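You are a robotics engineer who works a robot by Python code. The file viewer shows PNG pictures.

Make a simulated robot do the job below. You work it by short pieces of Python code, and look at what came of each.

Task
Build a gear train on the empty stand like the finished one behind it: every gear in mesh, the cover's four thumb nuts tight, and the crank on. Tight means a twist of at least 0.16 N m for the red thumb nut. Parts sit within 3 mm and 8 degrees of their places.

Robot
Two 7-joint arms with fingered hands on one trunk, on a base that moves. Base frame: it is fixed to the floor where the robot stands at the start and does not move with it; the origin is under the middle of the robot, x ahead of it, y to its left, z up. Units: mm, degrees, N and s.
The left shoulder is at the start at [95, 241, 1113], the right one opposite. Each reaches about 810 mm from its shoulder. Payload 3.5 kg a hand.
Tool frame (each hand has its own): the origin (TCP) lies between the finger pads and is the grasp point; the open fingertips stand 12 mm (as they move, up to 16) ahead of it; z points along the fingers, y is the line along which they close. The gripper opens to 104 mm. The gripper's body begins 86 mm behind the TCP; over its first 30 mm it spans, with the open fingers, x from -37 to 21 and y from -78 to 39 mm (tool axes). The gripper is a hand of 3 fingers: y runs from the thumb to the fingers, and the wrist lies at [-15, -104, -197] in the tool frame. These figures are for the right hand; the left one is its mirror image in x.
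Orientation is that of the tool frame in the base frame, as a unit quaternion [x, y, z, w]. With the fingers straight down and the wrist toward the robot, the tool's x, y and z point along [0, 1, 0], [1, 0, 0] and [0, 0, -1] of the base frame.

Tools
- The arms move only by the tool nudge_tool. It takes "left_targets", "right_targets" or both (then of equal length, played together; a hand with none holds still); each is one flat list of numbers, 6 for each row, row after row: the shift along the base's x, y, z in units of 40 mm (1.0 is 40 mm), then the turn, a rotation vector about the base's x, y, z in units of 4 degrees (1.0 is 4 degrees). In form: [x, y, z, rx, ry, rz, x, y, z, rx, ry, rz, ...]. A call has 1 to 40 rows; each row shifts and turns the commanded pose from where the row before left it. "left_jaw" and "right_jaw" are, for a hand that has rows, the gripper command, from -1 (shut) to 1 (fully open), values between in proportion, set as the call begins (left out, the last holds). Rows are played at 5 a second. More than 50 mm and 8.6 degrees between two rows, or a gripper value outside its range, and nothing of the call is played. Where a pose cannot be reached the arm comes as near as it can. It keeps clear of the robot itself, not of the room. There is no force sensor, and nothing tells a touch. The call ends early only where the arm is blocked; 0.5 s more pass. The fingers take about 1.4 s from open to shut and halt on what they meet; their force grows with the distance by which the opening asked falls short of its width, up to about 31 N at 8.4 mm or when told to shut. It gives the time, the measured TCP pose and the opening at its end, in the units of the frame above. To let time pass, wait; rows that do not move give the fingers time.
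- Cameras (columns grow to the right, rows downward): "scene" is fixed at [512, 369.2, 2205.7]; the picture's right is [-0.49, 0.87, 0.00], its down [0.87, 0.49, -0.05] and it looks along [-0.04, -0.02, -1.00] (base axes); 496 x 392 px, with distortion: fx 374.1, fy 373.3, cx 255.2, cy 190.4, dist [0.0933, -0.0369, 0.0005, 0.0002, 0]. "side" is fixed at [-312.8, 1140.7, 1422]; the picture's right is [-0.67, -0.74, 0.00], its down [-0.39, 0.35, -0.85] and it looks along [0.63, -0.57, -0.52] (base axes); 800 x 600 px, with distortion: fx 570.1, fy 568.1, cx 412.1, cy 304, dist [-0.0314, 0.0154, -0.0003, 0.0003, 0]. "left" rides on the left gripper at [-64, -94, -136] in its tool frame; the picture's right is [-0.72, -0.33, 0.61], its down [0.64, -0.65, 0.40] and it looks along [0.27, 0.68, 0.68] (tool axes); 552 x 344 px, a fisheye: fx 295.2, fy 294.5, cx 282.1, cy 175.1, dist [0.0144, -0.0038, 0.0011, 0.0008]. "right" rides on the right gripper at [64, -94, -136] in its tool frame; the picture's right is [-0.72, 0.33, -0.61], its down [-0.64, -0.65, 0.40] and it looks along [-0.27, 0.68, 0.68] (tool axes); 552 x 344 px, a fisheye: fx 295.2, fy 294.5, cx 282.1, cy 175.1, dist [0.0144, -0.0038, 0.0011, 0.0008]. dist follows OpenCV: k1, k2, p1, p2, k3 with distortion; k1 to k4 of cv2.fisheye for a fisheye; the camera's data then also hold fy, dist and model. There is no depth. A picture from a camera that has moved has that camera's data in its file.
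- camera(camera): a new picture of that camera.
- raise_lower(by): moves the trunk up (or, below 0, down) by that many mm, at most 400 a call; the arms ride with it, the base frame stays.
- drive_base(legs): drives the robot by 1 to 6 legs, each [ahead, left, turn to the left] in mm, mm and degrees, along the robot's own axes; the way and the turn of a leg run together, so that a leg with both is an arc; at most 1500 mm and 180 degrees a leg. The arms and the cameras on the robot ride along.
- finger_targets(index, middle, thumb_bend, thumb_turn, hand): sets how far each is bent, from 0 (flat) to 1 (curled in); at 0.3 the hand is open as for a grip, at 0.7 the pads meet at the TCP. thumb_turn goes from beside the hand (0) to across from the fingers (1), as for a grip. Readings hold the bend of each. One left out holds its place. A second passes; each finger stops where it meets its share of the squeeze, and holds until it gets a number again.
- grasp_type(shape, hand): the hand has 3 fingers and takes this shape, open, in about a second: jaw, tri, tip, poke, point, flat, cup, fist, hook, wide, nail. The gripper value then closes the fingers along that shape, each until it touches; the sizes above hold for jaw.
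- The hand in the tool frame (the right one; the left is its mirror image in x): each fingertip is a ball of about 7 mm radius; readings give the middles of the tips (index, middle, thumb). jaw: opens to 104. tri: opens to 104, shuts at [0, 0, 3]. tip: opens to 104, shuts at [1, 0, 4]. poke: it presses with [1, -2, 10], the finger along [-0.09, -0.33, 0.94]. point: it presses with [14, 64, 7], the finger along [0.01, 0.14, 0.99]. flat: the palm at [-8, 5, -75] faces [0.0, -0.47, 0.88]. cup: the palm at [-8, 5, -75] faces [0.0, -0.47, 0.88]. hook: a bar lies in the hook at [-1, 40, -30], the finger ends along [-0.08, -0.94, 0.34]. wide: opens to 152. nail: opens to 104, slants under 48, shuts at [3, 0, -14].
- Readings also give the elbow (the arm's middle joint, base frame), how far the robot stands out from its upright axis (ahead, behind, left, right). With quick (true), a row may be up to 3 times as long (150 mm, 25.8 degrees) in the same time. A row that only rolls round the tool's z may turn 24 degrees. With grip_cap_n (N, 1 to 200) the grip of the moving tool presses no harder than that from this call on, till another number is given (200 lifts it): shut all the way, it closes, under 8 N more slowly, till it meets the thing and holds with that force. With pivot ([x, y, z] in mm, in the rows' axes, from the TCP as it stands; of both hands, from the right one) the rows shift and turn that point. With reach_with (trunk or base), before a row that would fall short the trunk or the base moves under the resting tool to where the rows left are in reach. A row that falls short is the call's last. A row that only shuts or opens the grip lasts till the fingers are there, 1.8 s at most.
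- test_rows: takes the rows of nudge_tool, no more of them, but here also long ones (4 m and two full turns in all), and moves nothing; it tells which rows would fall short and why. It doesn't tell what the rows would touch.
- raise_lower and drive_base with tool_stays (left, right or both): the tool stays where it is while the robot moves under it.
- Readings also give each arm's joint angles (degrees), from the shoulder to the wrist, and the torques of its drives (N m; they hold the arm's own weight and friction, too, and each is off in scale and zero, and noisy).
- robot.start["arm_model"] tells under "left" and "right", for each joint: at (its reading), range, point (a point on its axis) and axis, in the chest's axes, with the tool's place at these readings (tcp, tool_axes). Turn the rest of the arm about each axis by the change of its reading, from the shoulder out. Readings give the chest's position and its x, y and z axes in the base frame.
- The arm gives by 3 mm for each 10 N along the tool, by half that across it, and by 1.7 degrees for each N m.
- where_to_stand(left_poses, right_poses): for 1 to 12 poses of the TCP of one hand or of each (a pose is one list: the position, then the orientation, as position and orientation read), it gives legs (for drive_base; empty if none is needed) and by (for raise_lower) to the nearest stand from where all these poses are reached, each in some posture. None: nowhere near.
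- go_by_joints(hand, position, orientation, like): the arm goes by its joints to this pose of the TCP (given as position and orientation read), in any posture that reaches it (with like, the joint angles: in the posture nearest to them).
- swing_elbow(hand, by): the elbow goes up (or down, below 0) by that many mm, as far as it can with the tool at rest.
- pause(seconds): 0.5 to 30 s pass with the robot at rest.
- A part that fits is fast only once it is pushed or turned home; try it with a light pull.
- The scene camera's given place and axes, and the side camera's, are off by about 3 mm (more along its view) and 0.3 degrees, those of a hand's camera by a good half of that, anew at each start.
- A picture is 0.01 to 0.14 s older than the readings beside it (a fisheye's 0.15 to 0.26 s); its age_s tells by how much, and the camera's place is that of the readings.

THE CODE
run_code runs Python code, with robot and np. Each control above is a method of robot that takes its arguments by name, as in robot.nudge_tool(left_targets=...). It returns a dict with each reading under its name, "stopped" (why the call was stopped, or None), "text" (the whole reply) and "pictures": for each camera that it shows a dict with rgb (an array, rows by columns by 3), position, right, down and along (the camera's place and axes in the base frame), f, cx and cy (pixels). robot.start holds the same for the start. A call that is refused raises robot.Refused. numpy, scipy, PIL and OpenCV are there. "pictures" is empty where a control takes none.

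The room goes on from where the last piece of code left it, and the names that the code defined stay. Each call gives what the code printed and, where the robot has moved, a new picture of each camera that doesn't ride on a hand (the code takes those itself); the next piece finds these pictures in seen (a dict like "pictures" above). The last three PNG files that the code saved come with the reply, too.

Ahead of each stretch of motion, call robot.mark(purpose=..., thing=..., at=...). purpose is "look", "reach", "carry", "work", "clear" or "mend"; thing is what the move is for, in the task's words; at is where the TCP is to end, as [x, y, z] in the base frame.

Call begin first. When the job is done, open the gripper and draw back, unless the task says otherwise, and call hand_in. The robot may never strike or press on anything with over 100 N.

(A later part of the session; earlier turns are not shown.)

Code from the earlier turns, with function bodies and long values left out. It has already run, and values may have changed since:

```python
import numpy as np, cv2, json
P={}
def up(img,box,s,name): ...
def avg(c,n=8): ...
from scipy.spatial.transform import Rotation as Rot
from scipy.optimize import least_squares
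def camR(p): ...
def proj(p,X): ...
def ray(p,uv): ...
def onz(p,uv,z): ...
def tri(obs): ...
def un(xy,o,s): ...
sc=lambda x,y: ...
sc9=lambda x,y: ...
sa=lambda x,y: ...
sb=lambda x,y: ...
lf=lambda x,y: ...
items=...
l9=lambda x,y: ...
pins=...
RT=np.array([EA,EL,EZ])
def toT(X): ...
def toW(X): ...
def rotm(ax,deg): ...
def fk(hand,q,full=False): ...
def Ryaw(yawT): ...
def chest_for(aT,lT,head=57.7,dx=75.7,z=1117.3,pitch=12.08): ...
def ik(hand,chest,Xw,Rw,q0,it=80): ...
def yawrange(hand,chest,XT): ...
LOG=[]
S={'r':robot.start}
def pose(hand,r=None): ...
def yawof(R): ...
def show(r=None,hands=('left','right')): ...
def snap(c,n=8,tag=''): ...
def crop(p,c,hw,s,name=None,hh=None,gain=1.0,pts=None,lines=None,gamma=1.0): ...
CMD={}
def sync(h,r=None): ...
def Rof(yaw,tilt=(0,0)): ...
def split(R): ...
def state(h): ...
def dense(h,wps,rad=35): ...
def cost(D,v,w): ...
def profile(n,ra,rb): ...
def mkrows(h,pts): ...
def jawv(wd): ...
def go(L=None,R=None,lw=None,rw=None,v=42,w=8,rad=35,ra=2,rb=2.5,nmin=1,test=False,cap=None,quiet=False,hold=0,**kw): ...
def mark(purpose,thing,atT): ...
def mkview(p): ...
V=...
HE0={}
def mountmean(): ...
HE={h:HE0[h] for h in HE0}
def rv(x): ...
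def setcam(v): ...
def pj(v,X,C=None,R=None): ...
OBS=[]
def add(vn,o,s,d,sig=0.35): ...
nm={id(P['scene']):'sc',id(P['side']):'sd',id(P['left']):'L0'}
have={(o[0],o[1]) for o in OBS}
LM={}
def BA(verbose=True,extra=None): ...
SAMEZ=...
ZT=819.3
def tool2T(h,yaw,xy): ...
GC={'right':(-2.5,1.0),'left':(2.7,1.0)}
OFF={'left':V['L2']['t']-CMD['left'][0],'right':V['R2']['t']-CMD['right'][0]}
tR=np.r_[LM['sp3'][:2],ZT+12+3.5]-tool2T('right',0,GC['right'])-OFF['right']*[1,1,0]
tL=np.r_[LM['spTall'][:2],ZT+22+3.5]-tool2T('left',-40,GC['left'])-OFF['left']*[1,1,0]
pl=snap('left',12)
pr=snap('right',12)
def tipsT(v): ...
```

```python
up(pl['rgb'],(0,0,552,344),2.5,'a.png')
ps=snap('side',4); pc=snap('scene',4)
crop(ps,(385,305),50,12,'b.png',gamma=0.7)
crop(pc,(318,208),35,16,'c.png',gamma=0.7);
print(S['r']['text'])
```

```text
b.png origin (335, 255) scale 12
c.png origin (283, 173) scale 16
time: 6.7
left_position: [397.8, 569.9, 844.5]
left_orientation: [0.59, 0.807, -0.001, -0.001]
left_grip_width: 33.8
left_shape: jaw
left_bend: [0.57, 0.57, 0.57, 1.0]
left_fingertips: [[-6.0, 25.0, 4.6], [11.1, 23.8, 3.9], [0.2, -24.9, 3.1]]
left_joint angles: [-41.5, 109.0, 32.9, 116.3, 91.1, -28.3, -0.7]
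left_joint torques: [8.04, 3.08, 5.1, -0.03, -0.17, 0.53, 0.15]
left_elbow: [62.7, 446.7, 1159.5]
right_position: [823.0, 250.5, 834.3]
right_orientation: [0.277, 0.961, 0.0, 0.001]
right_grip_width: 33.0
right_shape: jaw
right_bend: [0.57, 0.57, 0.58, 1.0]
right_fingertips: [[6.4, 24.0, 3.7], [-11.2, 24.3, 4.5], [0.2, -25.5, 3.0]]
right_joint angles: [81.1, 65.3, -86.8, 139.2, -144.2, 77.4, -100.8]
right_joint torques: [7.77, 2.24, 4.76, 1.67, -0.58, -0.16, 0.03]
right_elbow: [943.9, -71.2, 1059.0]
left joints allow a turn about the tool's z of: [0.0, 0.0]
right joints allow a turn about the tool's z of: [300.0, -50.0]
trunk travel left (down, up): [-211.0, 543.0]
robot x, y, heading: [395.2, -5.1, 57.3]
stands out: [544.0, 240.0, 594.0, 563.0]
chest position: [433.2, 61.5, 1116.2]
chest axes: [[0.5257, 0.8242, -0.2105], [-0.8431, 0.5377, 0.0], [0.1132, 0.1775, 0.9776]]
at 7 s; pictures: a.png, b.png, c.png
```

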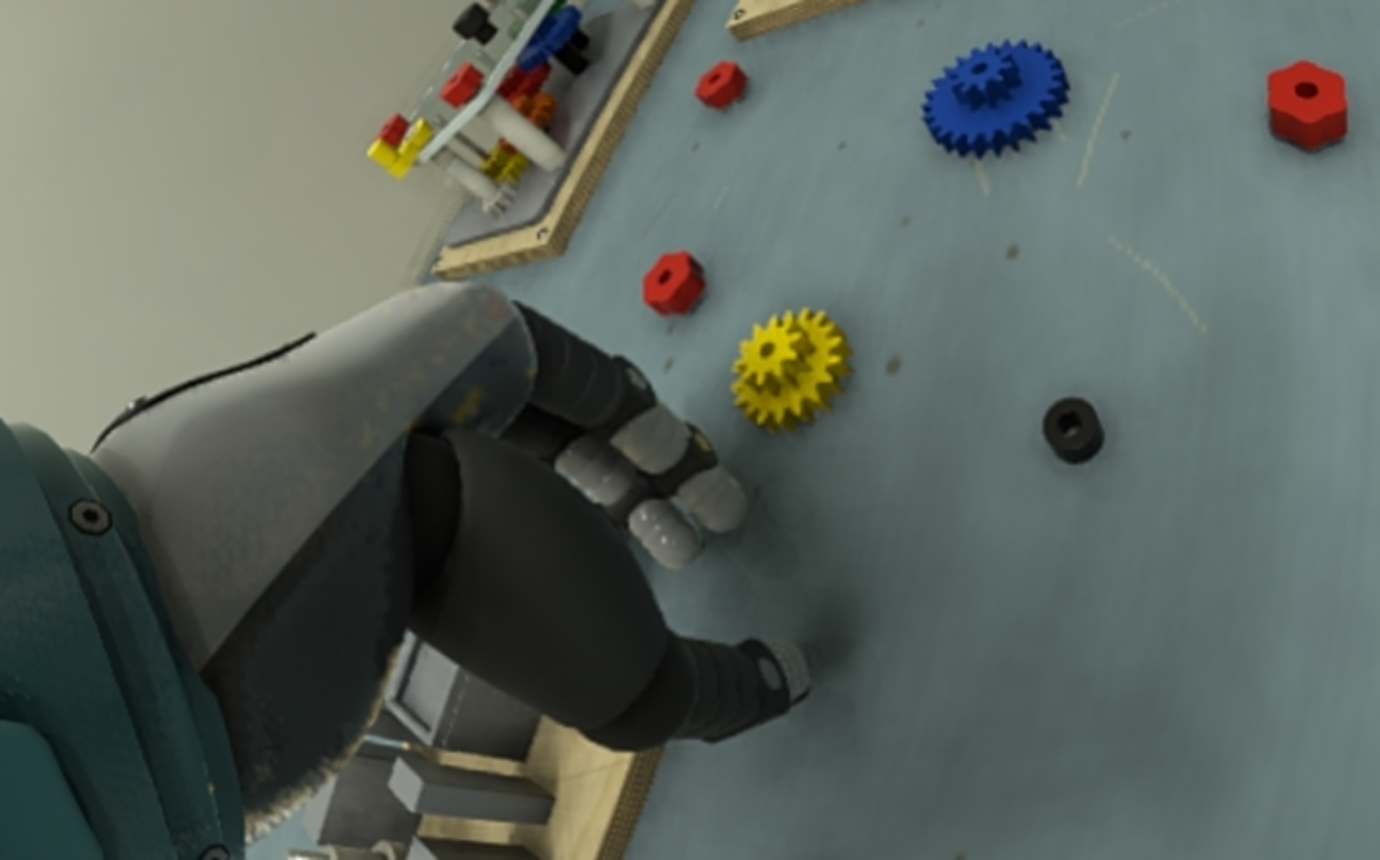

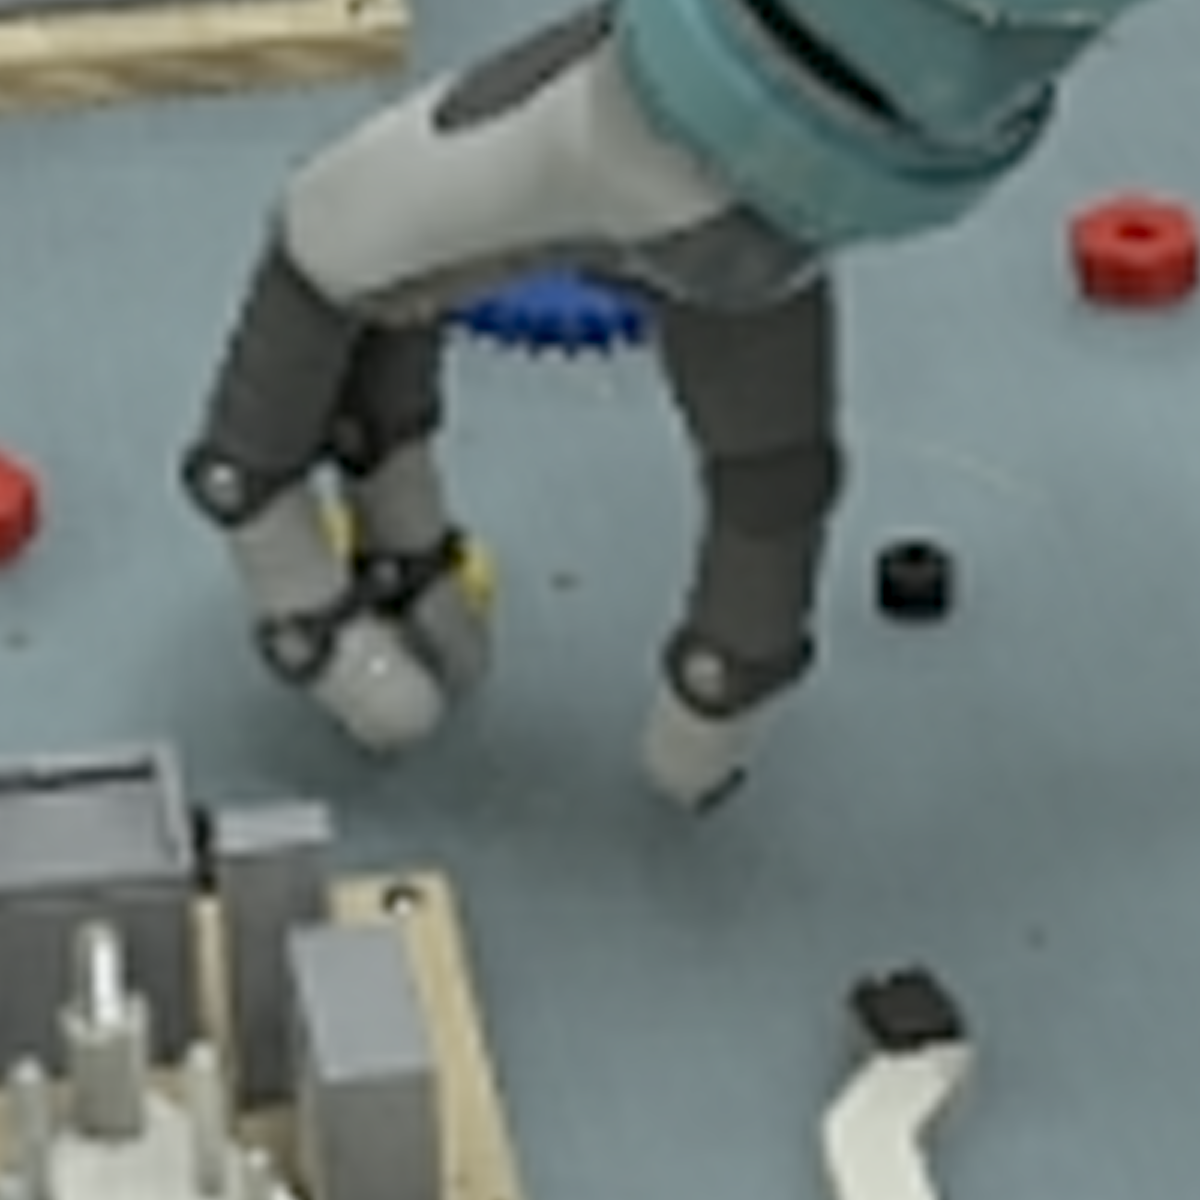

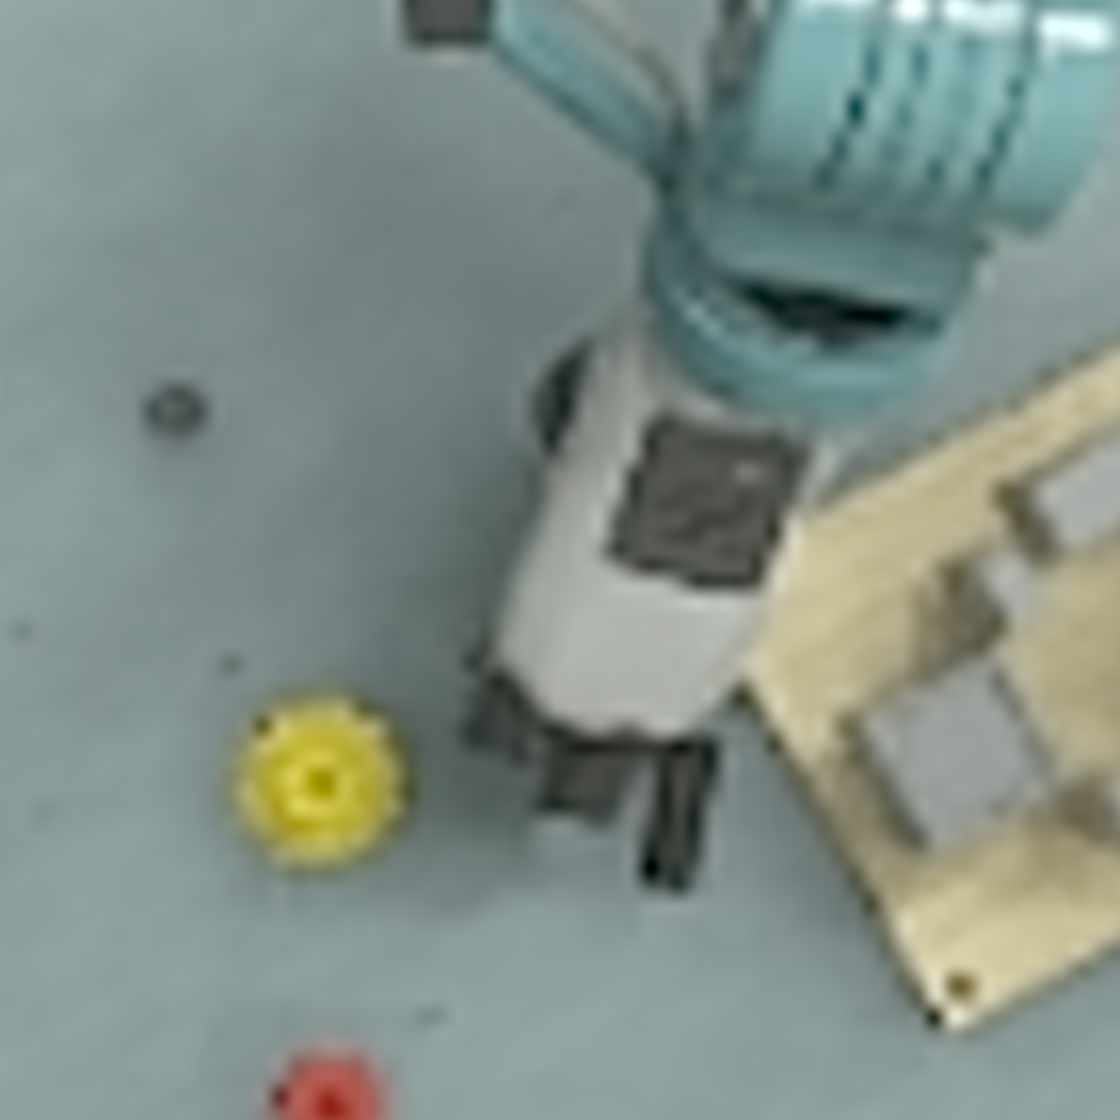

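```python
def fixedview(p):
    v=mkview(p); b=V['sc' if p['cam']=='scene' else 'sd']; v['C']=b['C']; v['R']=b['R']; setcam(v); return v
vs=fixedview(ps); vc=fixedview(pc)
for xy in [(682,745),(668,885)]: print('spacer',onz(vc,un(xy,(283,173),16),ZT+6))
print('board corners',onz(vc,un((745,665),(283,173),16),832),onz(vc,un((950,1035),(283,173),16),832))
v=V['L3']
def intool(v,X): return (np.array(X)-v['t'])@v['Rt']
def onx(view,uv,v,x):
    d=ray(view,uv)@v['Rt']; c=intool(v,view['C']); return c+d*(x-c[0])/d[0]
for n,xy,xs in [('midPIP',(222,485),(22,26)),('midDIP',(292,648),(20,23)),('thIP',(705,672),(8,10)),('idxPIPin',(350,437),(-5,0)),('idxDIPin',(385,578),(-2,1)),('midtip',(385,700),(11,)),('thtip',(695,755),(0,)),('thMCP',(772,480),(0,)),('thbase',(745,320),(0,)),('midMCP',(315,270),(16,))]:
    print(n,[onx(vs,un(xy,(335,255),12),v,x) for x in xs])
for n,xy,xs in [('idxPIP',(633,378),(-20,-23)),('idxDIP',(700,440),(-16,-18)),('thIP',(768,672),(-8,-10)),('thMCP',(630,680),(0,)),('thmid',(540,600),(0,-5)),('thbase',(440,500),(0,-5)),('idxMCP',(490,350),(-12,-16))]:
    print(n,[onx(v,un(xy,(0,0),2.5),v,x) for x in xs])
crop(pl,(200,50),60,11,'a.png',hh=50,gamma=0.7);
```

```text
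spacer [746.  -21.1 825.3]
spacer [772.5 -39.1 825.3]
board corners [735.8  -0.8 832. ] [830.9  -0.  832. ]
midPIP [array([ 22. ,  44.1, -35.4]), array([ 26. ,  41.1, -38.3])]
midDIP [array([20. , 33.9, -7.4]), array([23. , 31.7, -9.7])]
thIP [array([  8. , -35.3, -18. ]), array([ 10. , -36.6, -19.4])]
idxPIPin [array([ -5. ,  38.5, -32.1]), array([  0. ,  34.9, -35.6])]
idxDIPin [array([-2. , 30.9, -9.7]), array([  1. ,  28.8, -11.9])]
midtip [array([11. , 22.9,  3.8])]
thtip [array([  0. , -28.1,   4.1])]
thMCP [array([  0. , -43.1, -50.5])]
thbase [array([  0. , -38.8, -77.2])]
midMCP [array([ 16. ,  28.3, -75.1])]
idxPIP [array([-20. ,  26.4, -42.3]), array([-23. ,  18.3, -48.5])]
idxDIP [array([-16. ,  27.4, -13.4]), array([-18. ,  22.4, -18.4])]
thIP [array([ -8. , -35.5, -15.5]), array([-10. , -37.6, -19.7])]
thMCP [array([  0. , -38.8, -48.2])]
thmid [array([  0. , -27.4, -64.7]), array([ -5. , -32.7, -70.1])]
thbase [array([  0. , -13.9, -82.5]), array([ -5. , -20.2, -86.6])]
idxMCP [array([-12. ,  17.6, -77.1]), array([-16. ,   9.1, -81.5])]
a.png origin (140, 0) scale 11
at 7 s; pictures: a.png
```

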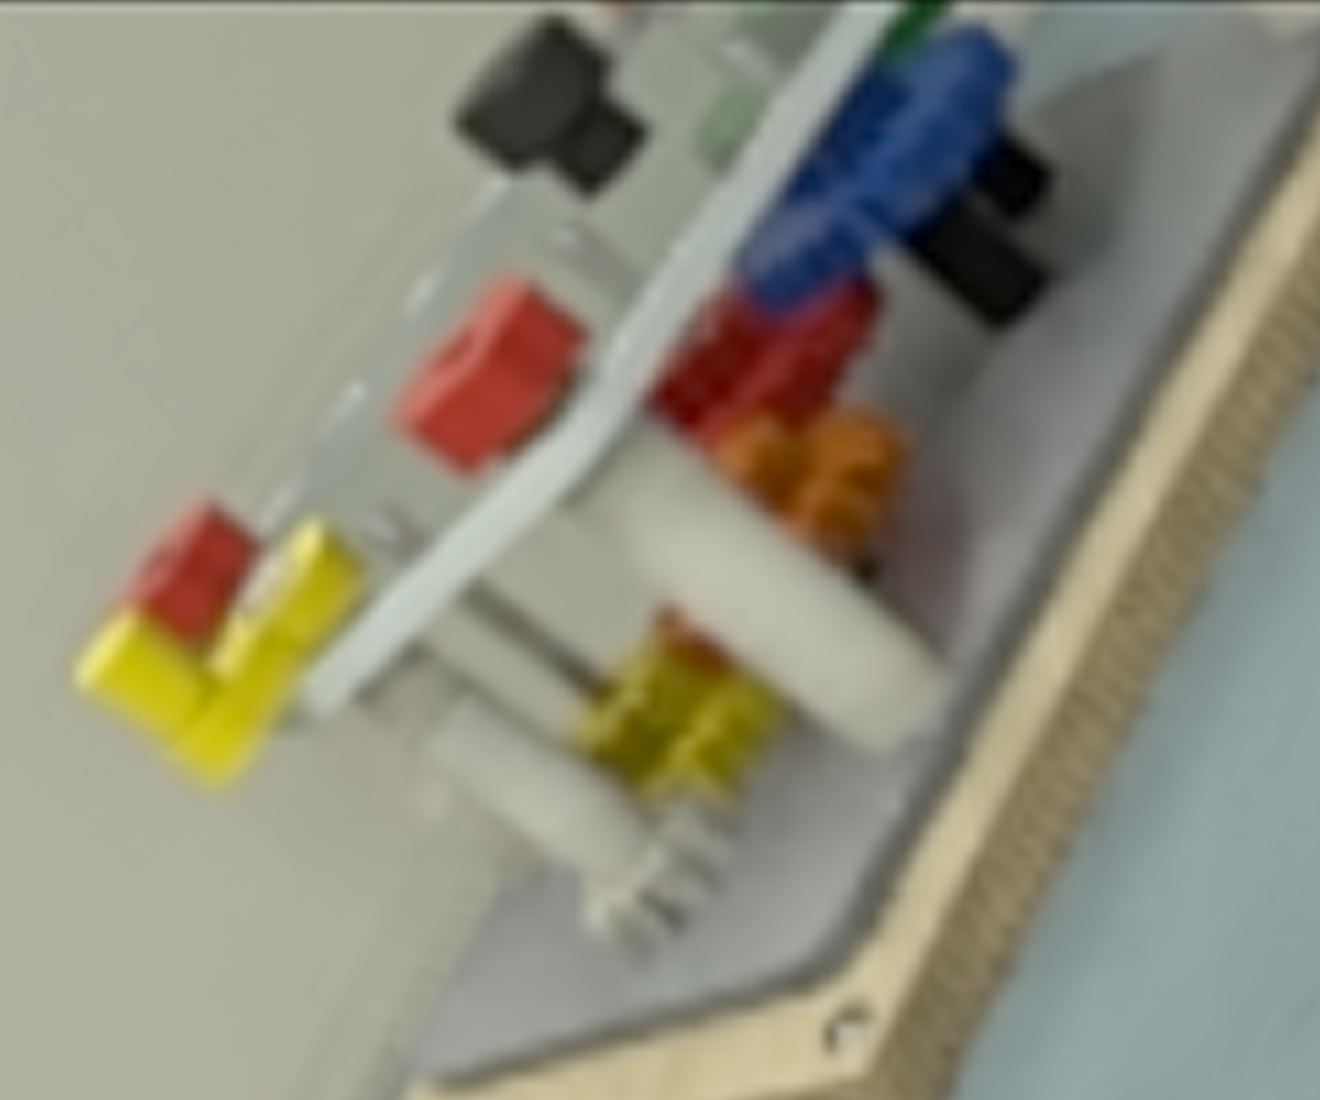

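```python
def handcaps(h,tips):
    s=1 if h=='left' else -1; T=np.array(tips,float)*[s,1,1]; C=[]
    for t,m,dx,dp,dd in ((T[0],(-11,22,-77),-3,(38,-32),(32,-8)),(T[1],(16,28,-76),4,(47,-32),(38,-6))):
        e=t[1]-24; pip=np.array([t[0]+dx,dp[0]+0.55*e,dp[1]-0.1*e]); dip=np.array([t[0]+dx/2,dd[0]+0.8*e,dd[1]-0.08*e+(t[2]-4)])
        C+=[(np.array(m,float),pip,10.),(pip,dip,8.7),(dip,t,7.4)]
    t=T[2]; e=t[1]+25; ip=np.array([t[0],-32+0.7*e,-13+0.08*e]); mc=np.array([0,-40+0.2*e,-48.]); md=np.array([0,-31+0.1*e,-68.])
    C+=[(t,ip,7.8),(ip,mc,10.),(mc,md,13.),(md,np.array([0,-24,-85.]),18.5)]
    for x in (-10,14): C.append((np.array([x,24,-82.]),np.array([x,-55,-122.]),15.))
    C.append((np.array([0,-62,-135.]),np.array([0,-100,-190.]),42.))
    return [(a*[s,1,1],b*[s,1,1],r) for a,b,r in C]
def segdist(P0,P1,a,b):
    # distance between many segments and one
    d1=P1-P0; d2=b-a; r=P0-a; A=(d1*d1).sum(-1)+1e-12; E=d2@d2+1e-12; F=r@d2; Cc=(d1*r).sum(-1); B=d1@d2
    den=A*E-B*B; s=np.clip((B*F-Cc*E)/np.maximum(den,1e-9),0,1); t=np.clip((B*s+F)/E,0,1); s=np.clip((B*t-Cc)/A,0,1); t=np.clip((B*s+F)/E,0,1)
    return np.linalg.norm(P0+s[:,None]*d1-a-t[:,None]*d2,axis=1)
def capsT(v):
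    out=[]
    for h in ('left','right'):
        r=v['p']['r']
        if h==v['cam']: t,R=v['t'],v['Rt']
        else: t,R=pose(h,r); t=toT(t); R=RT@R
        out+=[(t+R@a,t+R@b,q) for a,b,q in handcaps(h,r[h+'_fingertips'])]
    return out
def visible(v,X,extra=(),m=1.5,hand=True):
    uv=pj(v,X); H,W=v['p']['rgb'].shape[:2]; ok=(uv[:,0]>4)&(uv[:,0]<W-5)&(uv[:,1]>4)&(uv[:,1]<H-5)
    C=np.tile(v['C'],(len(X),1))
    for a,b,r in (capsT(v) if hand else [])+list(extra): ok&=segdist(C,X,a,b)>r+m
    return ok
def profiles(v,uv,n,W,st=0.2):
    s=np.arange(-W,W+1e-6,st); M=(uv[:,None,:]+s[None,:,None]*n[:,None,:]).astype(np.float32)
    img=v['p'].get('img'); img=v['p']['rgb'].astype(np.float32) if img is None else img
    tg=np.c_[-n[:,1],n[:,0]].astype(np.float32)[:,None,:]
    pr=sum(cv2.remap(img,(M+k*tg)[...,0],(M+k*tg)[...,1],cv2.INTER_CUBIC) for k in (-0.5,0,0.5))/3
    from scipy.ndimage import gaussian_filter1d
    return s,gaussian_filter1d(pr,0.45/st,axis=1,order=1,mode='nearest')/st
def peak(s,g,W):
    i=np.clip(np.argmax(g*np.exp(-0.5*(s/(W*0.9))**2),1),1,len(s)-2); k=np.arange(len(g))
    for _ in range(3):
        i=np.clip(i+(g[k,i+1]>g[k,i]).astype(int)-(g[k,i-1]>g[k,i]).astype(int),1,len(s)-2)
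    a,b,c=g[k,i-1],g[k,i],g[k,i+1]; d=np.clip(0.5*(a-c)/np.minimum(a-2*b+c,-1e-6),-1,1)
    off=s[i]+d*(s[1]-s[0]); return off,np.where(np.abs(off)<W-0.3,b,0)
def normals(v,X,Tg,out=None):
    uv=pj(v,X); t=pj(v,X+0.05*Tg)-uv; n=np.c_[t[:,1],-t[:,0]]; n/=np.linalg.norm(n,axis=1)[:,None]+1e-12
    if out is not None: n*=np.sign(((pj(v,X+0.05*out)-uv)*n).sum(1))[:,None]
    return uv,n
PN=['p0','p1','p2','p3','p4','p5','s1','s2','s3','s4']
c0=np.mean([LM['scr%d'%i] for i in range(1,5)],0)
# geometry: centre a,l,yaw, board half a,l, z, plate half a,l, z, pins
g=np.r_[c0[:2],1.0,67.5,111.5,831.8,55.5,99.5,838.0,np.concatenate([LM[k+'t'][:2] for k in PN])]
PTOP={k:LM[k+'t'][2] for k in PN}; PRAD={k:2.0 if k[0]=='p' else 2.5 for k in PN}
def pinxy(k,gg=None): gg=g if gg is None else gg; i=9+2*PN.index(k); return gg[i:i+2]
_S=[]
for kind,mg in ((0,3),(1,10)):
    for ax,sg in ((0,-1),(0,1),(1,-1),(1,1)):
        L=g[3+3*kind+1-ax]-mg
        for u in np.arange(-L,L,3.): _S.append((kind,ax,sg,u))
_S=np.array(_S); _PZ=np.array([(i,z) for i,k in enumerate(PN) for z in np.arange(841,PTOP[k]-2.5,2.0)])
def standpts(gg,C):
    kind,ax,sg,u=_S.T; kind=kind.astype(int); ax=ax.astype(int); hs=gg[3+3*kind+ax]
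    c,s=np.cos(np.radians(gg[2])),np.sin(np.radians(gg[2])); ea=np.array([c,s,0]); el=np.array([-s,c,0])
    out=np.where(ax[:,None]==0,ea,el)*sg[:,None]; tg=np.where(ax[:,None]==0,el,ea)
    X=np.r_[gg[:2],0]+out*hs[:,None]+tg*u[:,None]; facing=((C-X)*out).sum(1)>0
    X[:,2]=np.where((kind==1)&~facing,gg[8],gg[5])
    Xp=np.c_[gg[9:].reshape(-1,2)[_PZ[:,0].astype(int)],_PZ[:,1]]
    return np.r_[X,Xp],np.r_[tg,np.tile([0,0,1.],(len(Xp),1))],np.r_[out,np.zeros_like(Xp)]
OCC=[]   # parts that hide the stand (capsules)
def standmeas(v,W=2.5,extra=()):
    X,tg,out=standpts(g,v['C']); ns=len(_S); ok=visible(v,X,list(extra)+list(v.get('occ',[])))
    Cc=np.tile(v['C'],(len(X),1)); own=np.r_[np.full(ns,-1),_PZ[:,0]]
    for i,k in enumerate(PN):
        d=segdist(Cc,X+(X-Cc)*(own>=0)[:,None]*0.5,np.r_[pinxy(k),838],np.r_[pinxy(k),PTOP[k]]); ok&=(d>PRAD[k]+np.where(own>=0,3.0,1.5))|(own==i)
    uv,n=normals(v,X[:ns],tg[:ns],out[:ns]); s,gr=profiles(v,uv,n,W)
    off,st=peak(s,gr[...,0]*np.where(_S[:,0]==0,-1,1)[:,None],W); q=uv+off[:,None]*n; good=st>9
    Xp=X[ns:]; uvp,npn=normals(v,Xp,tg[ns:]); side=np.cross(Xp-v['C'],[0,0,1.]); side/=np.linalg.norm(side,axis=1)[:,None]
    rr=np.array([PRAD[PN[int(i)]] for i in _PZ[:,0]]); hw=np.abs(((pj(v,Xp+side*rr[:,None])-uvp)*npn).sum(1))
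    s,ga=profiles(v,uvp+npn*hw[:,None],npn,W); s,gb=profiles(v,uvp-npn*hw[:,None],npn,W)
    ma,mb=np.linalg.norm(ga,axis=2),np.linalg.norm(gb,axis=2)
    offp,stp=peak(s,np.sqrt(ma*mb),W); qp=uvp+offp[:,None]*npn; goodp=(stp>7)&(hw>1.3)
    ok&=np.r_[good,goodp]; i=np.where(ok)[0]
    v['em']=(i,np.r_[q,qp][i],np.r_[n,npn][i],np.where(i<ns,0.6,0.4))
def eres(v,gg):
    i,q,n,sg=v['em']; e=((pj(v,standpts(gg,v['C'])[0][i])-q)*n).sum(1)/sg; return e/(1+(e/0.8)**2)**0.35
def setpose(v,d):
    v['d']=np.array(d)
    if v['cam'] in HE: v['t']=v['t0']+d[:3]; v['Rt']=rv(d[3:])@v['Rt0']
    else: v['C']=v['C0']+d[:3]; v['R']=rv(d[3:])@v['R0']
    setcam(v)
def getd(v):
    if v['cam'] in HE: return np.r_[v['t']-v['t0'],np.degrees(cv2.Rodrigues(v['Rt']@v['Rt0'].T)[0].ravel())]
    return np.r_[v['C']-v['C0'],np.degrees(cv2.Rodrigues(v['R']@v['R0'].T)[0].ravel())]
PSIG=np.array([0.55]*3+[0.13]*3)
def BA2(iters=6,verbose=True):
    global g
    vn=list(V); ln=sorted(k for k in LM if not(k[:-1] in PN)); idx={}; n=0
    for k in ['HEleft','HEright']+vn: idx[k]=np.arange(n,n+6); n+=6
    idx['g']=np.arange(n,n+len(g)); n+=len(g); idx['top']=np.arange(n,n+3); n+=3
    for k in ln: idx['_'+k]=np.arange(n,n+3); n+=3
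    x=np.zeros(n); x[idx['g']]=g; x[idx['top']]=[PTOP['p0'],PTOP['p1'],PTOP['s1']]
    for h in HE: x[idx['HE'+h]]=np.r_[HE[h][0]-HE0[h][0],np.degrees(cv2.Rodrigues(HE[h][1]@HE0[h][1].T)[0].ravel())]
    for k in vn: x[idx[k]]=getd(V[k])
    for k in ln: x[idx['_'+k]]=LM[k]
    byv={k:[o for o in OBS if o[0]==k and o[1] in LM and not(o[1][:-1] in PN and o[1][-1]=='b')] for k in vn}
    def li(k):
        if k[:-1] in PN: j=PN.index(k[:-1]); return np.r_[idx['g'][9+2*j:11+2*j],idx['top'][0 if j==0 else 1 if j<6 else 2]]
        return idx['_'+k]
    LI={k:np.array([li(o[1]) for o in byv[k]],int).reshape(-1,3) for k in vn}
    UV={k:np.array([o[2] for o in byv[k]]).reshape(-1,2) for k in vn}; SG={k:np.array([o[3]*(1.5 if o[1][:-1] in PN else 1) for o in byv[k]]) for k in vn}
    def vres(k,x):
        v=V[k]; h=v['cam']
        if h in HE: d=x[idx['HE'+h]]; HE[h]=(HE0[h][0]+d[:3],rv(d[3:])@HE0[h][1])
        setpose(v,x[idx[k]]); out=[x[idx[k]]/(PSIG if h in HE else np.array([4.]*3+[0.3]*3))]
        if len(LI[k]): e=((pj(v,x[LI[k]])-UV[k])/SG[k][:,None]).ravel(); out.append(e/(1+(e/2)**2)**0.3)
        if 'em' in v and len(v['em'][0]): out.append(eres(v,x[idx['g']]))
        return np.concatenate(out)
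    for it in range(iters):
        H=np.zeros((n,n)); b=np.zeros(n)
        for k in vn:
            v=V[k]; vres(k,x); g=x[idx['g']].copy()
            if v['cam'] in HE: standmeas(v,3.5 if it<2 else 2.0)
            cols=np.unique(np.r_[idx[k],idx['HE'+v['cam']] if v['cam'] in HE else [],idx['g'],LI[k].ravel()]).astype(int)
            r0=vres(k,x); J=np.zeros((len(r0),len(cols)))
            for j,c in enumerate(cols): x2=x.copy(); x2[c]+=1e-3; J[:,j]=(vres(k,x2)-r0)/1e-3
            H[np.ix_(cols,cols)]+=J.T@J; b[cols]+=J.T@r0
        w=1/np.tile([1.5]*3+[0.2]*3,2)**2; H[np.arange(12),np.arange(12)]+=w; b[:12]+=w*x[:12]
        for grp in SAMEZ[3:]:
            c=np.array([idx['_'+k][2] for k in grp if k in LM]); A=(np.eye(len(c))-1/len(c))/0.05**2; H[np.ix_(c,c)]+=A; b[c]+=A@x[c]
        H+=np.eye(n)*1e-3; x=x-0.8*np.linalg.solve(H,b)
    for k in vn: vres(k,x)
    g=x[idx['g']].copy(); sd=np.sqrt(np.diag(np.linalg.inv(H)))
    for k in LM:
        if k[:-1] in PN and k[-1]=='b': LM[k]=np.r_[pinxy(k[:-1]),g[8]]
        else: LM[k]=x[li(k)].copy()
    for k in PN: PTOP[k]=LM[k+'t'][2]
    if verbose:
        with np.printoptions(precision=2):
            for k in ['HEleft','HEright']+vn:
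                s=''
                if k in V and len(byv[k]): s+='pts rms %.2f'%np.sqrt(np.mean((pj(V[k],x[LI[k]])-UV[k])**2))
                if k in V and 'em' in V[k] and len(V[k]['em'][0]): s+=' edges %d med %.2f'%(len(V[k]['em'][0]),np.median(np.abs(eres(V[k],g)*V[k]['em'][3])))
                print(k,x[idx[k]],'+-',sd[idx[k]][[0,2,3]],s)
            print('g',g[:9],'tops',x[idx['top']]); print({k:np.round(pinxy(k),2).tolist() for k in PN})
add('R3',(0,0),2.5,dict(orange=(122,390),sp2=(450,646),scr4=(606,328),scr3=(738,159),link2=(820,144),s4t=(715,57)),0.45)
add('R3',(200,165),10,dict(sp3=(816,640)))
add('L3',(0,0),2.5,dict(nutA=(1306,90),nutB=(665,276),nutC=(709,78),yellow=(768,350),blue=(980,69),spShort=(1072,421),mscr1=(543,234),scr2=(738,15)),0.45)
BA2(10)
print({k:np.round(LM[k],1).tolist() for k in ('sp2','sp3','spShort','spTall','orange','yellow','blue','nutA','slvA','mnut1')})
```

```text
HEleft [-1.93 -2.33 -0.11  0.15 -0.11  0.06] +- [0.86 1.08 0.1 ] 
HEright [ 1.02  0.23 -0.13  0.43  0.26  0.18] +- [1.11 1.09 0.11] 
L0 [ 0.24 -0.09  0.4   0.06  0.01  0.11] +- [0.44 0.47 0.08] pts rms 0.50 edges 432 med 0.18
L1 [ 0.07 -0.74  0.04 -0.05 -0.01 -0.29] +- [0.49 0.49 0.1 ] pts rms 0.59
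R1 [-1.55 -1.45 -0.16 -0.03  0.2  -0.19] +- [0.44 0.48 0.08] pts rms 0.48 edges 555 med 0.13
L2 [ 0.24  0.33 -0.88  0.12  0.02  0.2 ] +- [0.37 0.42 0.09] pts rms 0.29 edges 205 med 0.10
R2 [ 1.4   1.03  0.1  -0.02 -0.09  0.14] +- [0.35 0.39 0.08] pts rms 0.42 edges 572 med 0.06
sc [ 2.43  1.72 -3.57  0.05 -0.25  0.49] +- [3.33 2.37 0.14] pts rms 0.33
sd [-2.05  6.54  1.48 -0.04 -0.04  0.06] +- [2.27 2.22 0.08] pts rms 0.24
L3 [-0.49  0.31  0.47 -0.11 -0.02 -0.02] +- [0.38 0.43 0.1 ] pts rms 0.56 edges 13 med 0.12
R3 [ 0.16  0.58  0.12 -0.01  0.02  0.04] +- [0.39 0.42 0.09] pts rms 0.36 edges 214 med 0.09
g [ 757.7  -404.62    0.99   68.08  112.21  830.9    55.45   97.67  836.92] tops [876.5  894.94 902.17]
{'p0': [747.43, -326.81], 'p1': [763.35, -350.51], 'p2': [747.95, -376.57], 'p3': [766.01, -403.62], 'p4': [748.0, -433.44], 'p5': [768.01, -465.17], 's1': [711.19, -347.17], 's2': [802.8, -345.96], 's3': [804.89, -481.91], 's4': [714.14, -483.48]}
{'sp2': [599.8, -520.2, 845.0], 'sp3': [653.7, -563.3, 837.2], 'spShort': [625.6, -87.2, 827.9], 'spTall': [696.1, -30.1, 855.0], 'orange': [598.7, -443.8, 835.3], 'yellow': [715.6, -99.0, 835.3], 'blue': [668.9, -205.5, 835.3], 'nutA': [567.8, -186.9, 831.5], 'slvA': [892.2, -427.9, 873.9], 'mnut1': [908.7, -214.7, 909.6]}
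at 7 s; pictures: none, as the robot has not moved
```

```python
def circ(c,r,R=np.eye(3),n=48):
    a=np.linspace(0,2*np.pi,n+1); return np.array(c)+r*np.c_[np.cos(a),np.sin(a),0*a]@R.T
def cyllines(v,b,r,hh,R=np.eye(3)):
    ax=R[:,2]; b=np.array(b,float); s=np.cross(b-v['C'],ax); s/=np.linalg.norm(s)
    return [pj(v,circ(b,r,R)),pj(v,circ(b+ax*hh,r,R))]+[pj(v,b+sg*r*s+np.linspace(0,hh,8)[:,None]*ax) for sg in(-1,1)]
def standlines(v):
    L=[]
    for k in PN:
        L+=cyllines(v,np.r_[pinxy(k),g[8]],PRAD[k],PTOP[k]-g[8])
    X,_,_=standpts(g,v['C'])
    for kind in (0,1):
        for ax in (0,1):
            for sg in (-1,1): L.append(pj(v,X[:len(_S)][(_S[:,0]==kind)&(_S[:,1]==ax)&(_S[:,2]==sg)]))
    return L
def caplines(v):
    L=[]
    for a,b,r in capsT(v):
        for c in (a,b):
            d=c-v['C']; 
            if np.linalg.norm(d)<r+5 or d@v['R'][2]<20: continue
            d/=np.linalg.norm(d); e1=np.cross(d,[0,0,1.]); e1/=np.linalg.norm(e1); L.append((pj(v,circ(c,r,np.c_[e1,np.cross(d,e1),d])),(255,120,0)))
    return L
# cylinder fit: bottom centre b, tilt (about a, l), in table axes
def cylpts(v,b,R,r,hh,rh=None):
    ax=R[:,2]; a=np.linspace(0,2*np.pi,40,endpoint=False); rad=np.c_[np.cos(a),np.sin(a),0*a]@R.T; tg=np.cross(ax,rad)
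    X=[b+r*rad,b+ax*hh+r*rad]; T=[tg,tg]; O=[rad,rad]
    fb=((v['C']-X[0])*rad).sum(1)>0.15*np.linalg.norm(v['C']-b); ft=((v['C']-X[1])*rad).sum(1)
    below=(v['C']-b)@ax<0; above=(v['C']-b-ax*hh)@ax>0
    ok=[(((v['C']-X[0])*rad).sum(1)<0 if below else fb),(ft<0) if above else ft>0]; kind=[np.full(40,0),np.full(40,1)]
    d=v['C']-b; d=d-(d@ax)*ax; D=np.linalg.norm(d); d/=D; s=np.cross(ax,d); zz=np.arange(1,hh-0.5,1.0)
    for sg in (-1,1):
        o=d*r/D+sg*s*np.sqrt(1-(r/D)**2); X.append(b+r*o+zz[:,None]*ax); T.append(np.tile(ax,(len(zz),1))); O.append(np.tile(o,(len(zz),1))); ok.append(np.ones(len(zz),bool)); kind.append(np.full(len(zz),2))
    if rh: X.append(b+ax*hh+rh*rad); T.append(tg); O.append(-rad); ok.append(np.full(40,above)); kind.append(np.full(40,3))
    return np.concatenate(X),np.concatenate(T),np.concatenate(O),np.concatenate(ok),np.concatenate(kind)
def fitmodel(vs,fn,x0,sig,pol,Ws=(4,3,2,1.5,1.5),thr=4,extra=(),m=0.5,xp=None):
    # fn(v,x)->X,T,O,ok,kind ; pol(grad rgb,kind)->score
    x=np.array(x0,float); xp=np.array(x0 if xp is None else xp,float); sig=np.array(sig,float)
    for W in Ws:
        ms=[]
        for v in vs:
            X,T,O,ok,kind=fn(v,x); ok=ok&visible(v,X,extra,m=m); uv,n=normals(v,X,T,O); s,gr=profiles(v,uv,n,W)
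            off,st=peak(s,pol(gr,kind),W); i=np.where(ok&(st>thr))[0]; ms.append((v,i,(uv+off[:,None]*n)[i],n[i]))
        def res(x):
            e=np.concatenate([((pj(v,fn(v,x)[0][i])-q)*n).sum(1) for v,i,q,n in ms])/0.4
            return np.r_[e/(1+(e/(W*0.6))**2)**0.35,(x-xp)/sig]
        r=least_squares(res,x); x=r.x
    sd=np.sqrt(np.diag(np.linalg.inv(r.jac.T@r.jac))); e=np.concatenate([((pj(v,fn(v,x)[0][i])-q)*n).sum(1) for v,i,q,n in ms])
    return x,sd,ms,(len(e),round(float(np.median(np.abs(e))),2) if len(e) else None)
polDark=lambda gr,kind:np.where((kind==3)[:,None],-2.0*gr.mean(2),gr.mean(2))
def cylfn(hh,rh): return lambda v,x:cylpts(v,x[:3],rv([x[3],x[4],0]),x[5],hh,rh)
with np.printoptions(precision=2):
  for k,hh,vs_ in (('sp3',18,['R2','R3']),('sp2',27,['R2','R3']),('spShort',9,['L2','L3']),('spTall',36,['L1','L2'])):
    fn=lambda v,x:cylpts(v,x[:3],np.eye(3),x[3],x[4],x[5]) if False else cylpts2(v,x,hh)
    def cylpts2(v,x,hh):
        X,T,O,ok,kind=cylpts(v,x[:3],np.eye(3),x[3],hh,x[5]); X[(kind==1)|(kind==3),2]+=x[4]-hh; return X,T,O,ok,kind
    x,sd,ms,q=fitmodel([V[n] for n in vs_],fn,[*LM[k][:2],ZT,6,hh,2.5],[3,3,3,1,2,0.5],polDark); print(k,x,sd,q)
crop(V['R2']['p'],(135,100),115,6,'a.png',hh=100,lines=standlines(V['R2']))
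crop(V['R3']['p'],(330,190),150,4,'b.png',hh=130,lines=caplines(V['R3']),gamma=0.7)
crop(ps,(385,295),50,10,'c.png',gamma=0.7,lines=caplines(vs));
```

```text
sp3 [ 653.56 -563.38  819.59    6.44   17.93    2.74] [0.13 0.09 0.28 0.04 0.18 0.04] (216, 0.11)
sp2 [ 599.64 -520.17  817.34    6.47   28.33    2.82] [0.1  0.06 0.49 0.03 0.36 0.03] (221, 0.19)
spShort [626.28 -86.93 819.07   6.51   8.75   2.74] [0.12 0.16 0.49 0.05 0.3  0.06] (152, 0.16)
spTall [697.14 -30.08 817.67   6.34  35.81   2.5 ] [0.13 0.04 0.31 0.04 0.27 0.06] (293, 0.11)
a.png origin (20, 0) scale 6
b.png origin (180, 60) scale 4
c.png origin (335, 245) scale 10
at 7 s; pictures: a.png, b.png, c.png
```

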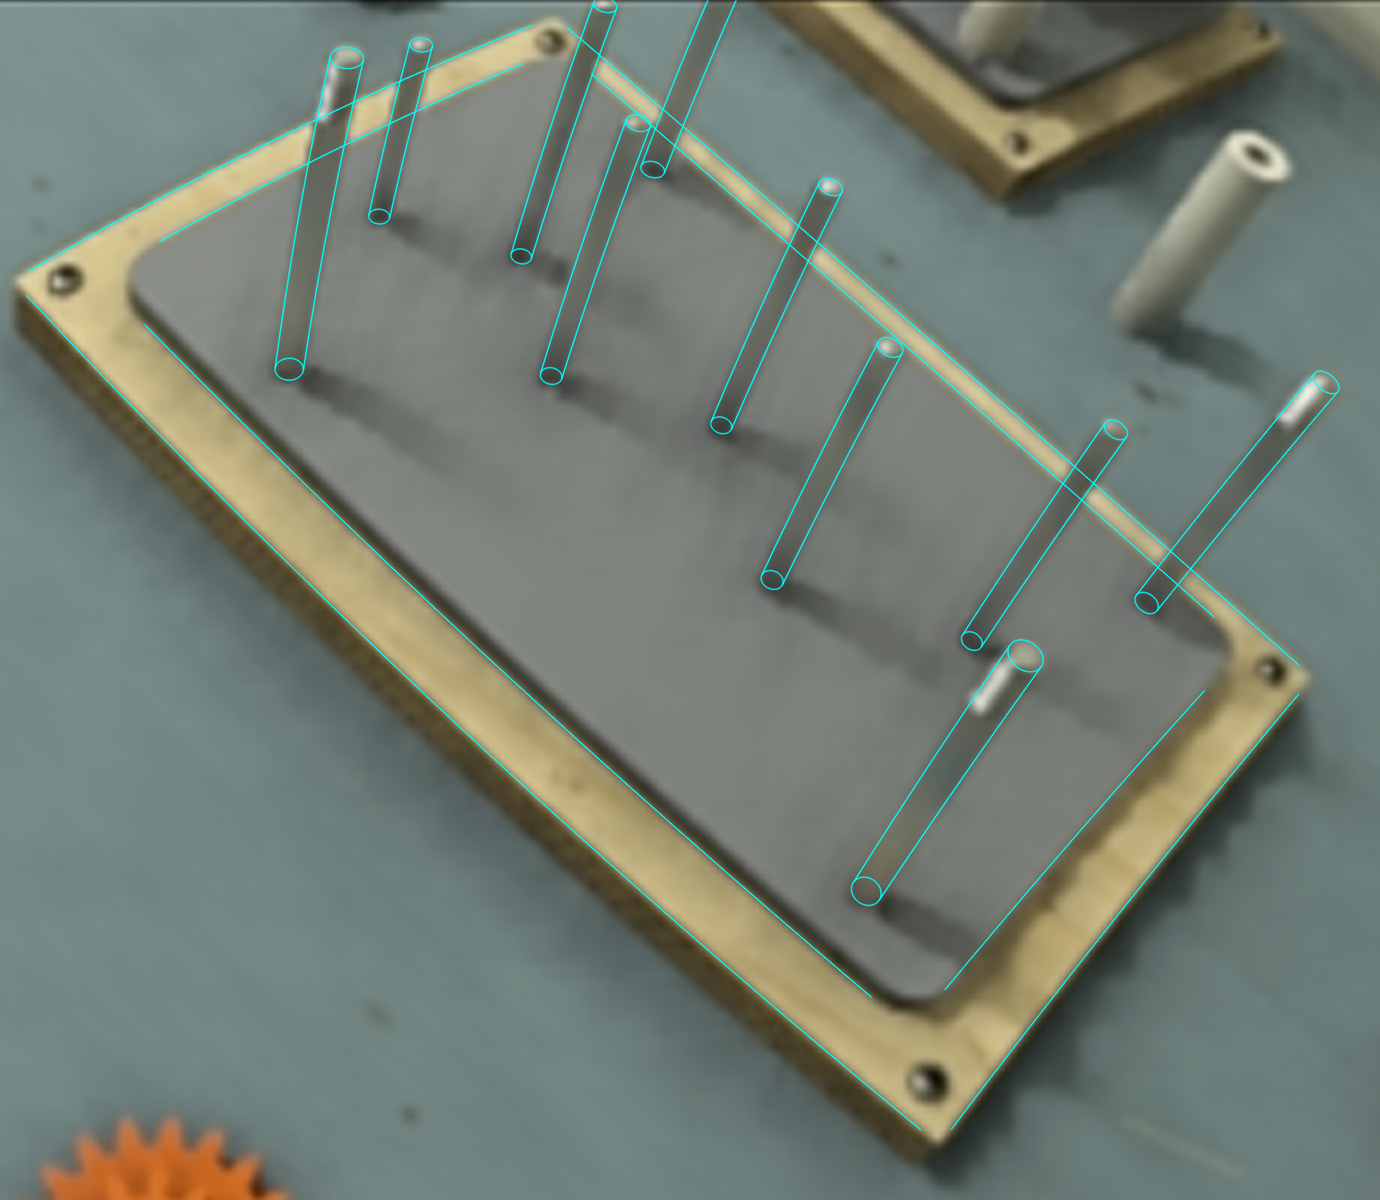

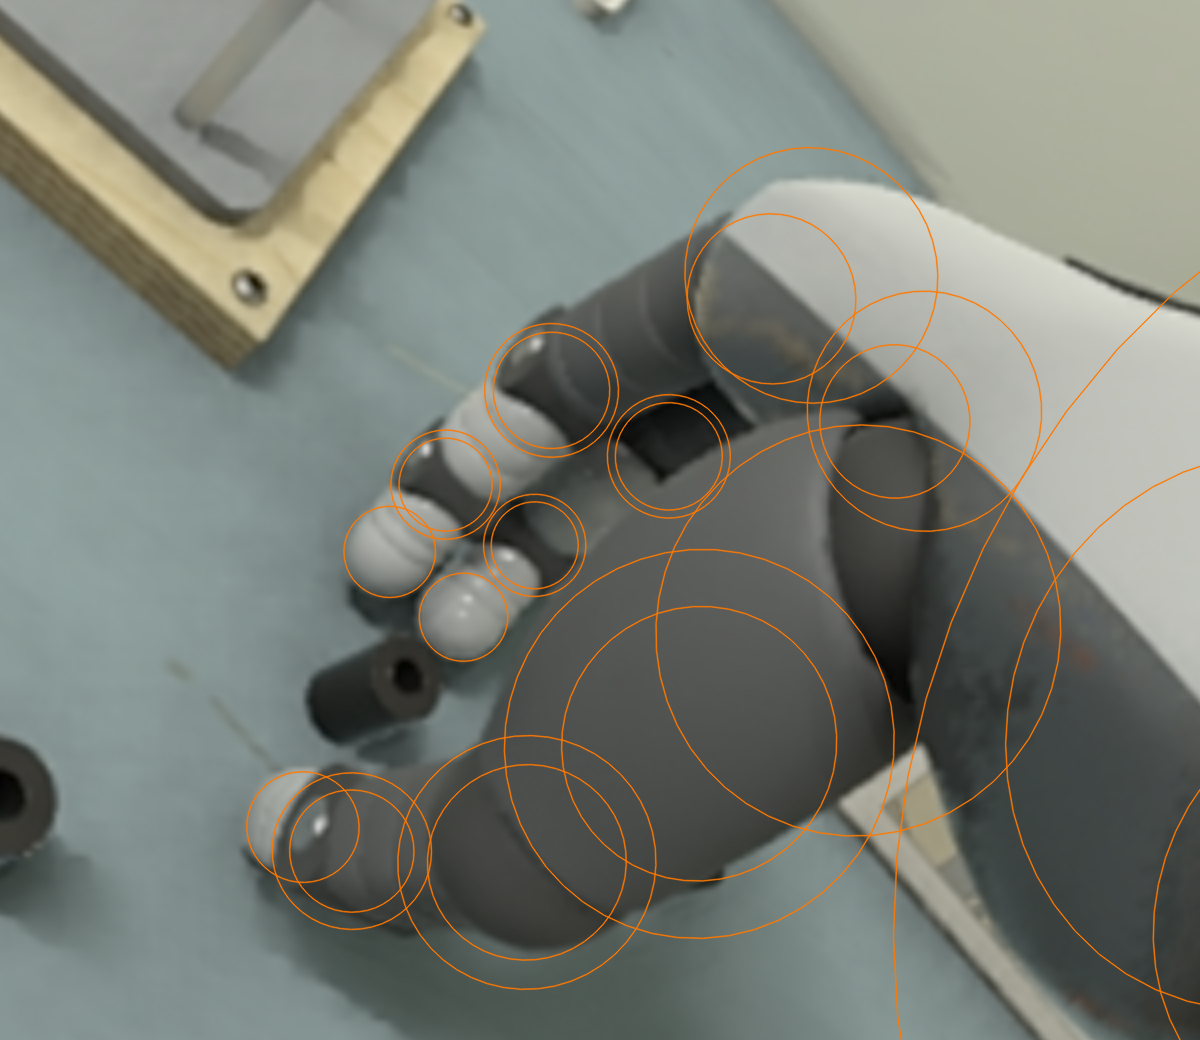

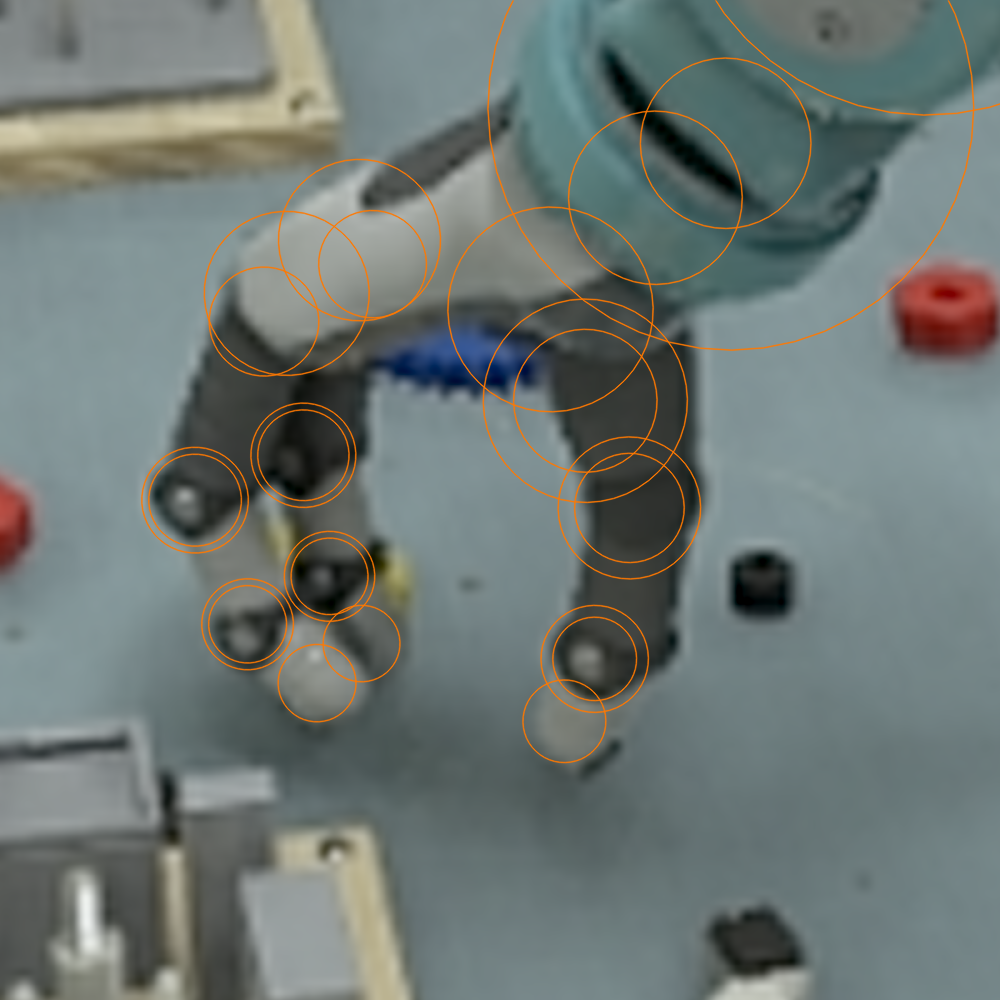

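```python
ZT=818.9
def grip(h,wd,cap=None,n=1):
    kw={h+'_targets':[0.]*6*n,h+'_jaw':jawv(wd)}
    if cap: kw['grip_cap_n']=cap
    r=robot.nudge_tool(**kw); S['r']=r; show(r,(h,)); print('tips',r[h+'_fingertips'],'bend',r[h+'_bend']); return r
def look(c,n=12,like=None):
    v=mkview(snap(c,n))
    if like is not None: v['t']=like['t'].copy(); v['Rt']=like['Rt'].copy()
    setcam(v); return v
def track(v,ref,maxpts=300):
    # refine pose of v against a picture taken at nearly the same pose (static features on the table)
    a=cv2.cvtColor(ref['p']['rgb'],cv2.COLOR_RGB2GRAY); b=cv2.cvtColor(v['p']['rgb'],cv2.COLOR_RGB2GRAY)
    pts=cv2.goodFeaturesToTrack(a,maxpts,0.02,6).reshape(-1,2); X=onz(ref,pts,ZT+8)
    ok=visible(ref,X,m=10)&visible(v,X,m=10)&(np.linalg.norm(X-ref['C'],axis=1)<600)&(np.linalg.norm((X-ref['t'])[:,:2],axis=1)>35); pts=pts[ok]; X=X[ok]
    q,st,er=cv2.calcOpticalFlowPyrLK(a,b,pts.astype(np.float32),None,winSize=(11,11),maxLevel=1); k=st.ravel()==1
    def res(d):
        setpose(v,d); e=(pj(v,X[k])-q[k]).ravel()/0.15; return np.r_[e/(1+e**2)**0.4,(d-d0)/np.array([0.5]*3+[0.2]*3)]
    v['t']=ref['t'].copy(); v['Rt']=ref['Rt'].copy(); d0=getd(v); r=least_squares(res,d0); setpose(v,r.x)
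    with np.printoptions(precision=2): print('track',k.sum(),'shift',r.x-d0,'med flow',np.median(np.linalg.norm(q[k]-pts[k],axis=1)))
print(intool(V['R3'],[653.56,-563.38,ZT]))
mark('reach','18 mm black spacer',CMD['right'][0])
grip('right',0,cap=12)
v=look('right'); track(v,V['R3']); vg=v
with np.printoptions(precision=2):
    x,sd,ms,q=fitmodel([v],cylfn(18,2.7),[653.56,-563.38,ZT+0.4,0,0,6.45],[2,2,0.1,2,2,0.02],polDark); print(x,sd,q,'in tool',intool(v,x[:3]))
crop(v['p'],(270,230),45,14,'a.png',gamma=0.6,lines=cyllines(v,x[:3],x[5],18,rv([x[3],x[4],0])),pts=ms[0][2]);
crop(v['p'],(270,230),45,14,'b.png',gamma=0.6);
```

```text
[-2.1  1.9 15.5]
right T [ 651.3 -561.8  834.4] yaw 0.1 tilt [-0.   0.1] w 3.3 elb [ 444.2 -835.9 1059. ] q [  81   65  -87  139 -144   77 -101]
t 8.3 base T [ 206.9 -336.8] 57.3 chest [ 283.5 -333.3 1116.1] stopped None
tips [[6.1, 6.6, 3.7], [-12.2, 8.9, 4.6], [0.8, -10.0, 2.6]] bend [0.7, 0.68, 0.68, 1.0]
track 109 shift [-0.29  0.05 -0.69  0.02  0.03 -0.  ] med flow 0.9504096
[ 652.47 -563.26  819.29   -2.93    1.15    6.45] [0.46 0.28 0.1  0.99 1.45 0.02] (39, 0.35) in tool [-2.07  1.09 14.44]
a.png origin (225, 185) scale 14
b.png origin (225, 185) scale 14
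at 8 s; pictures: scene, side, a.png, b.png
```

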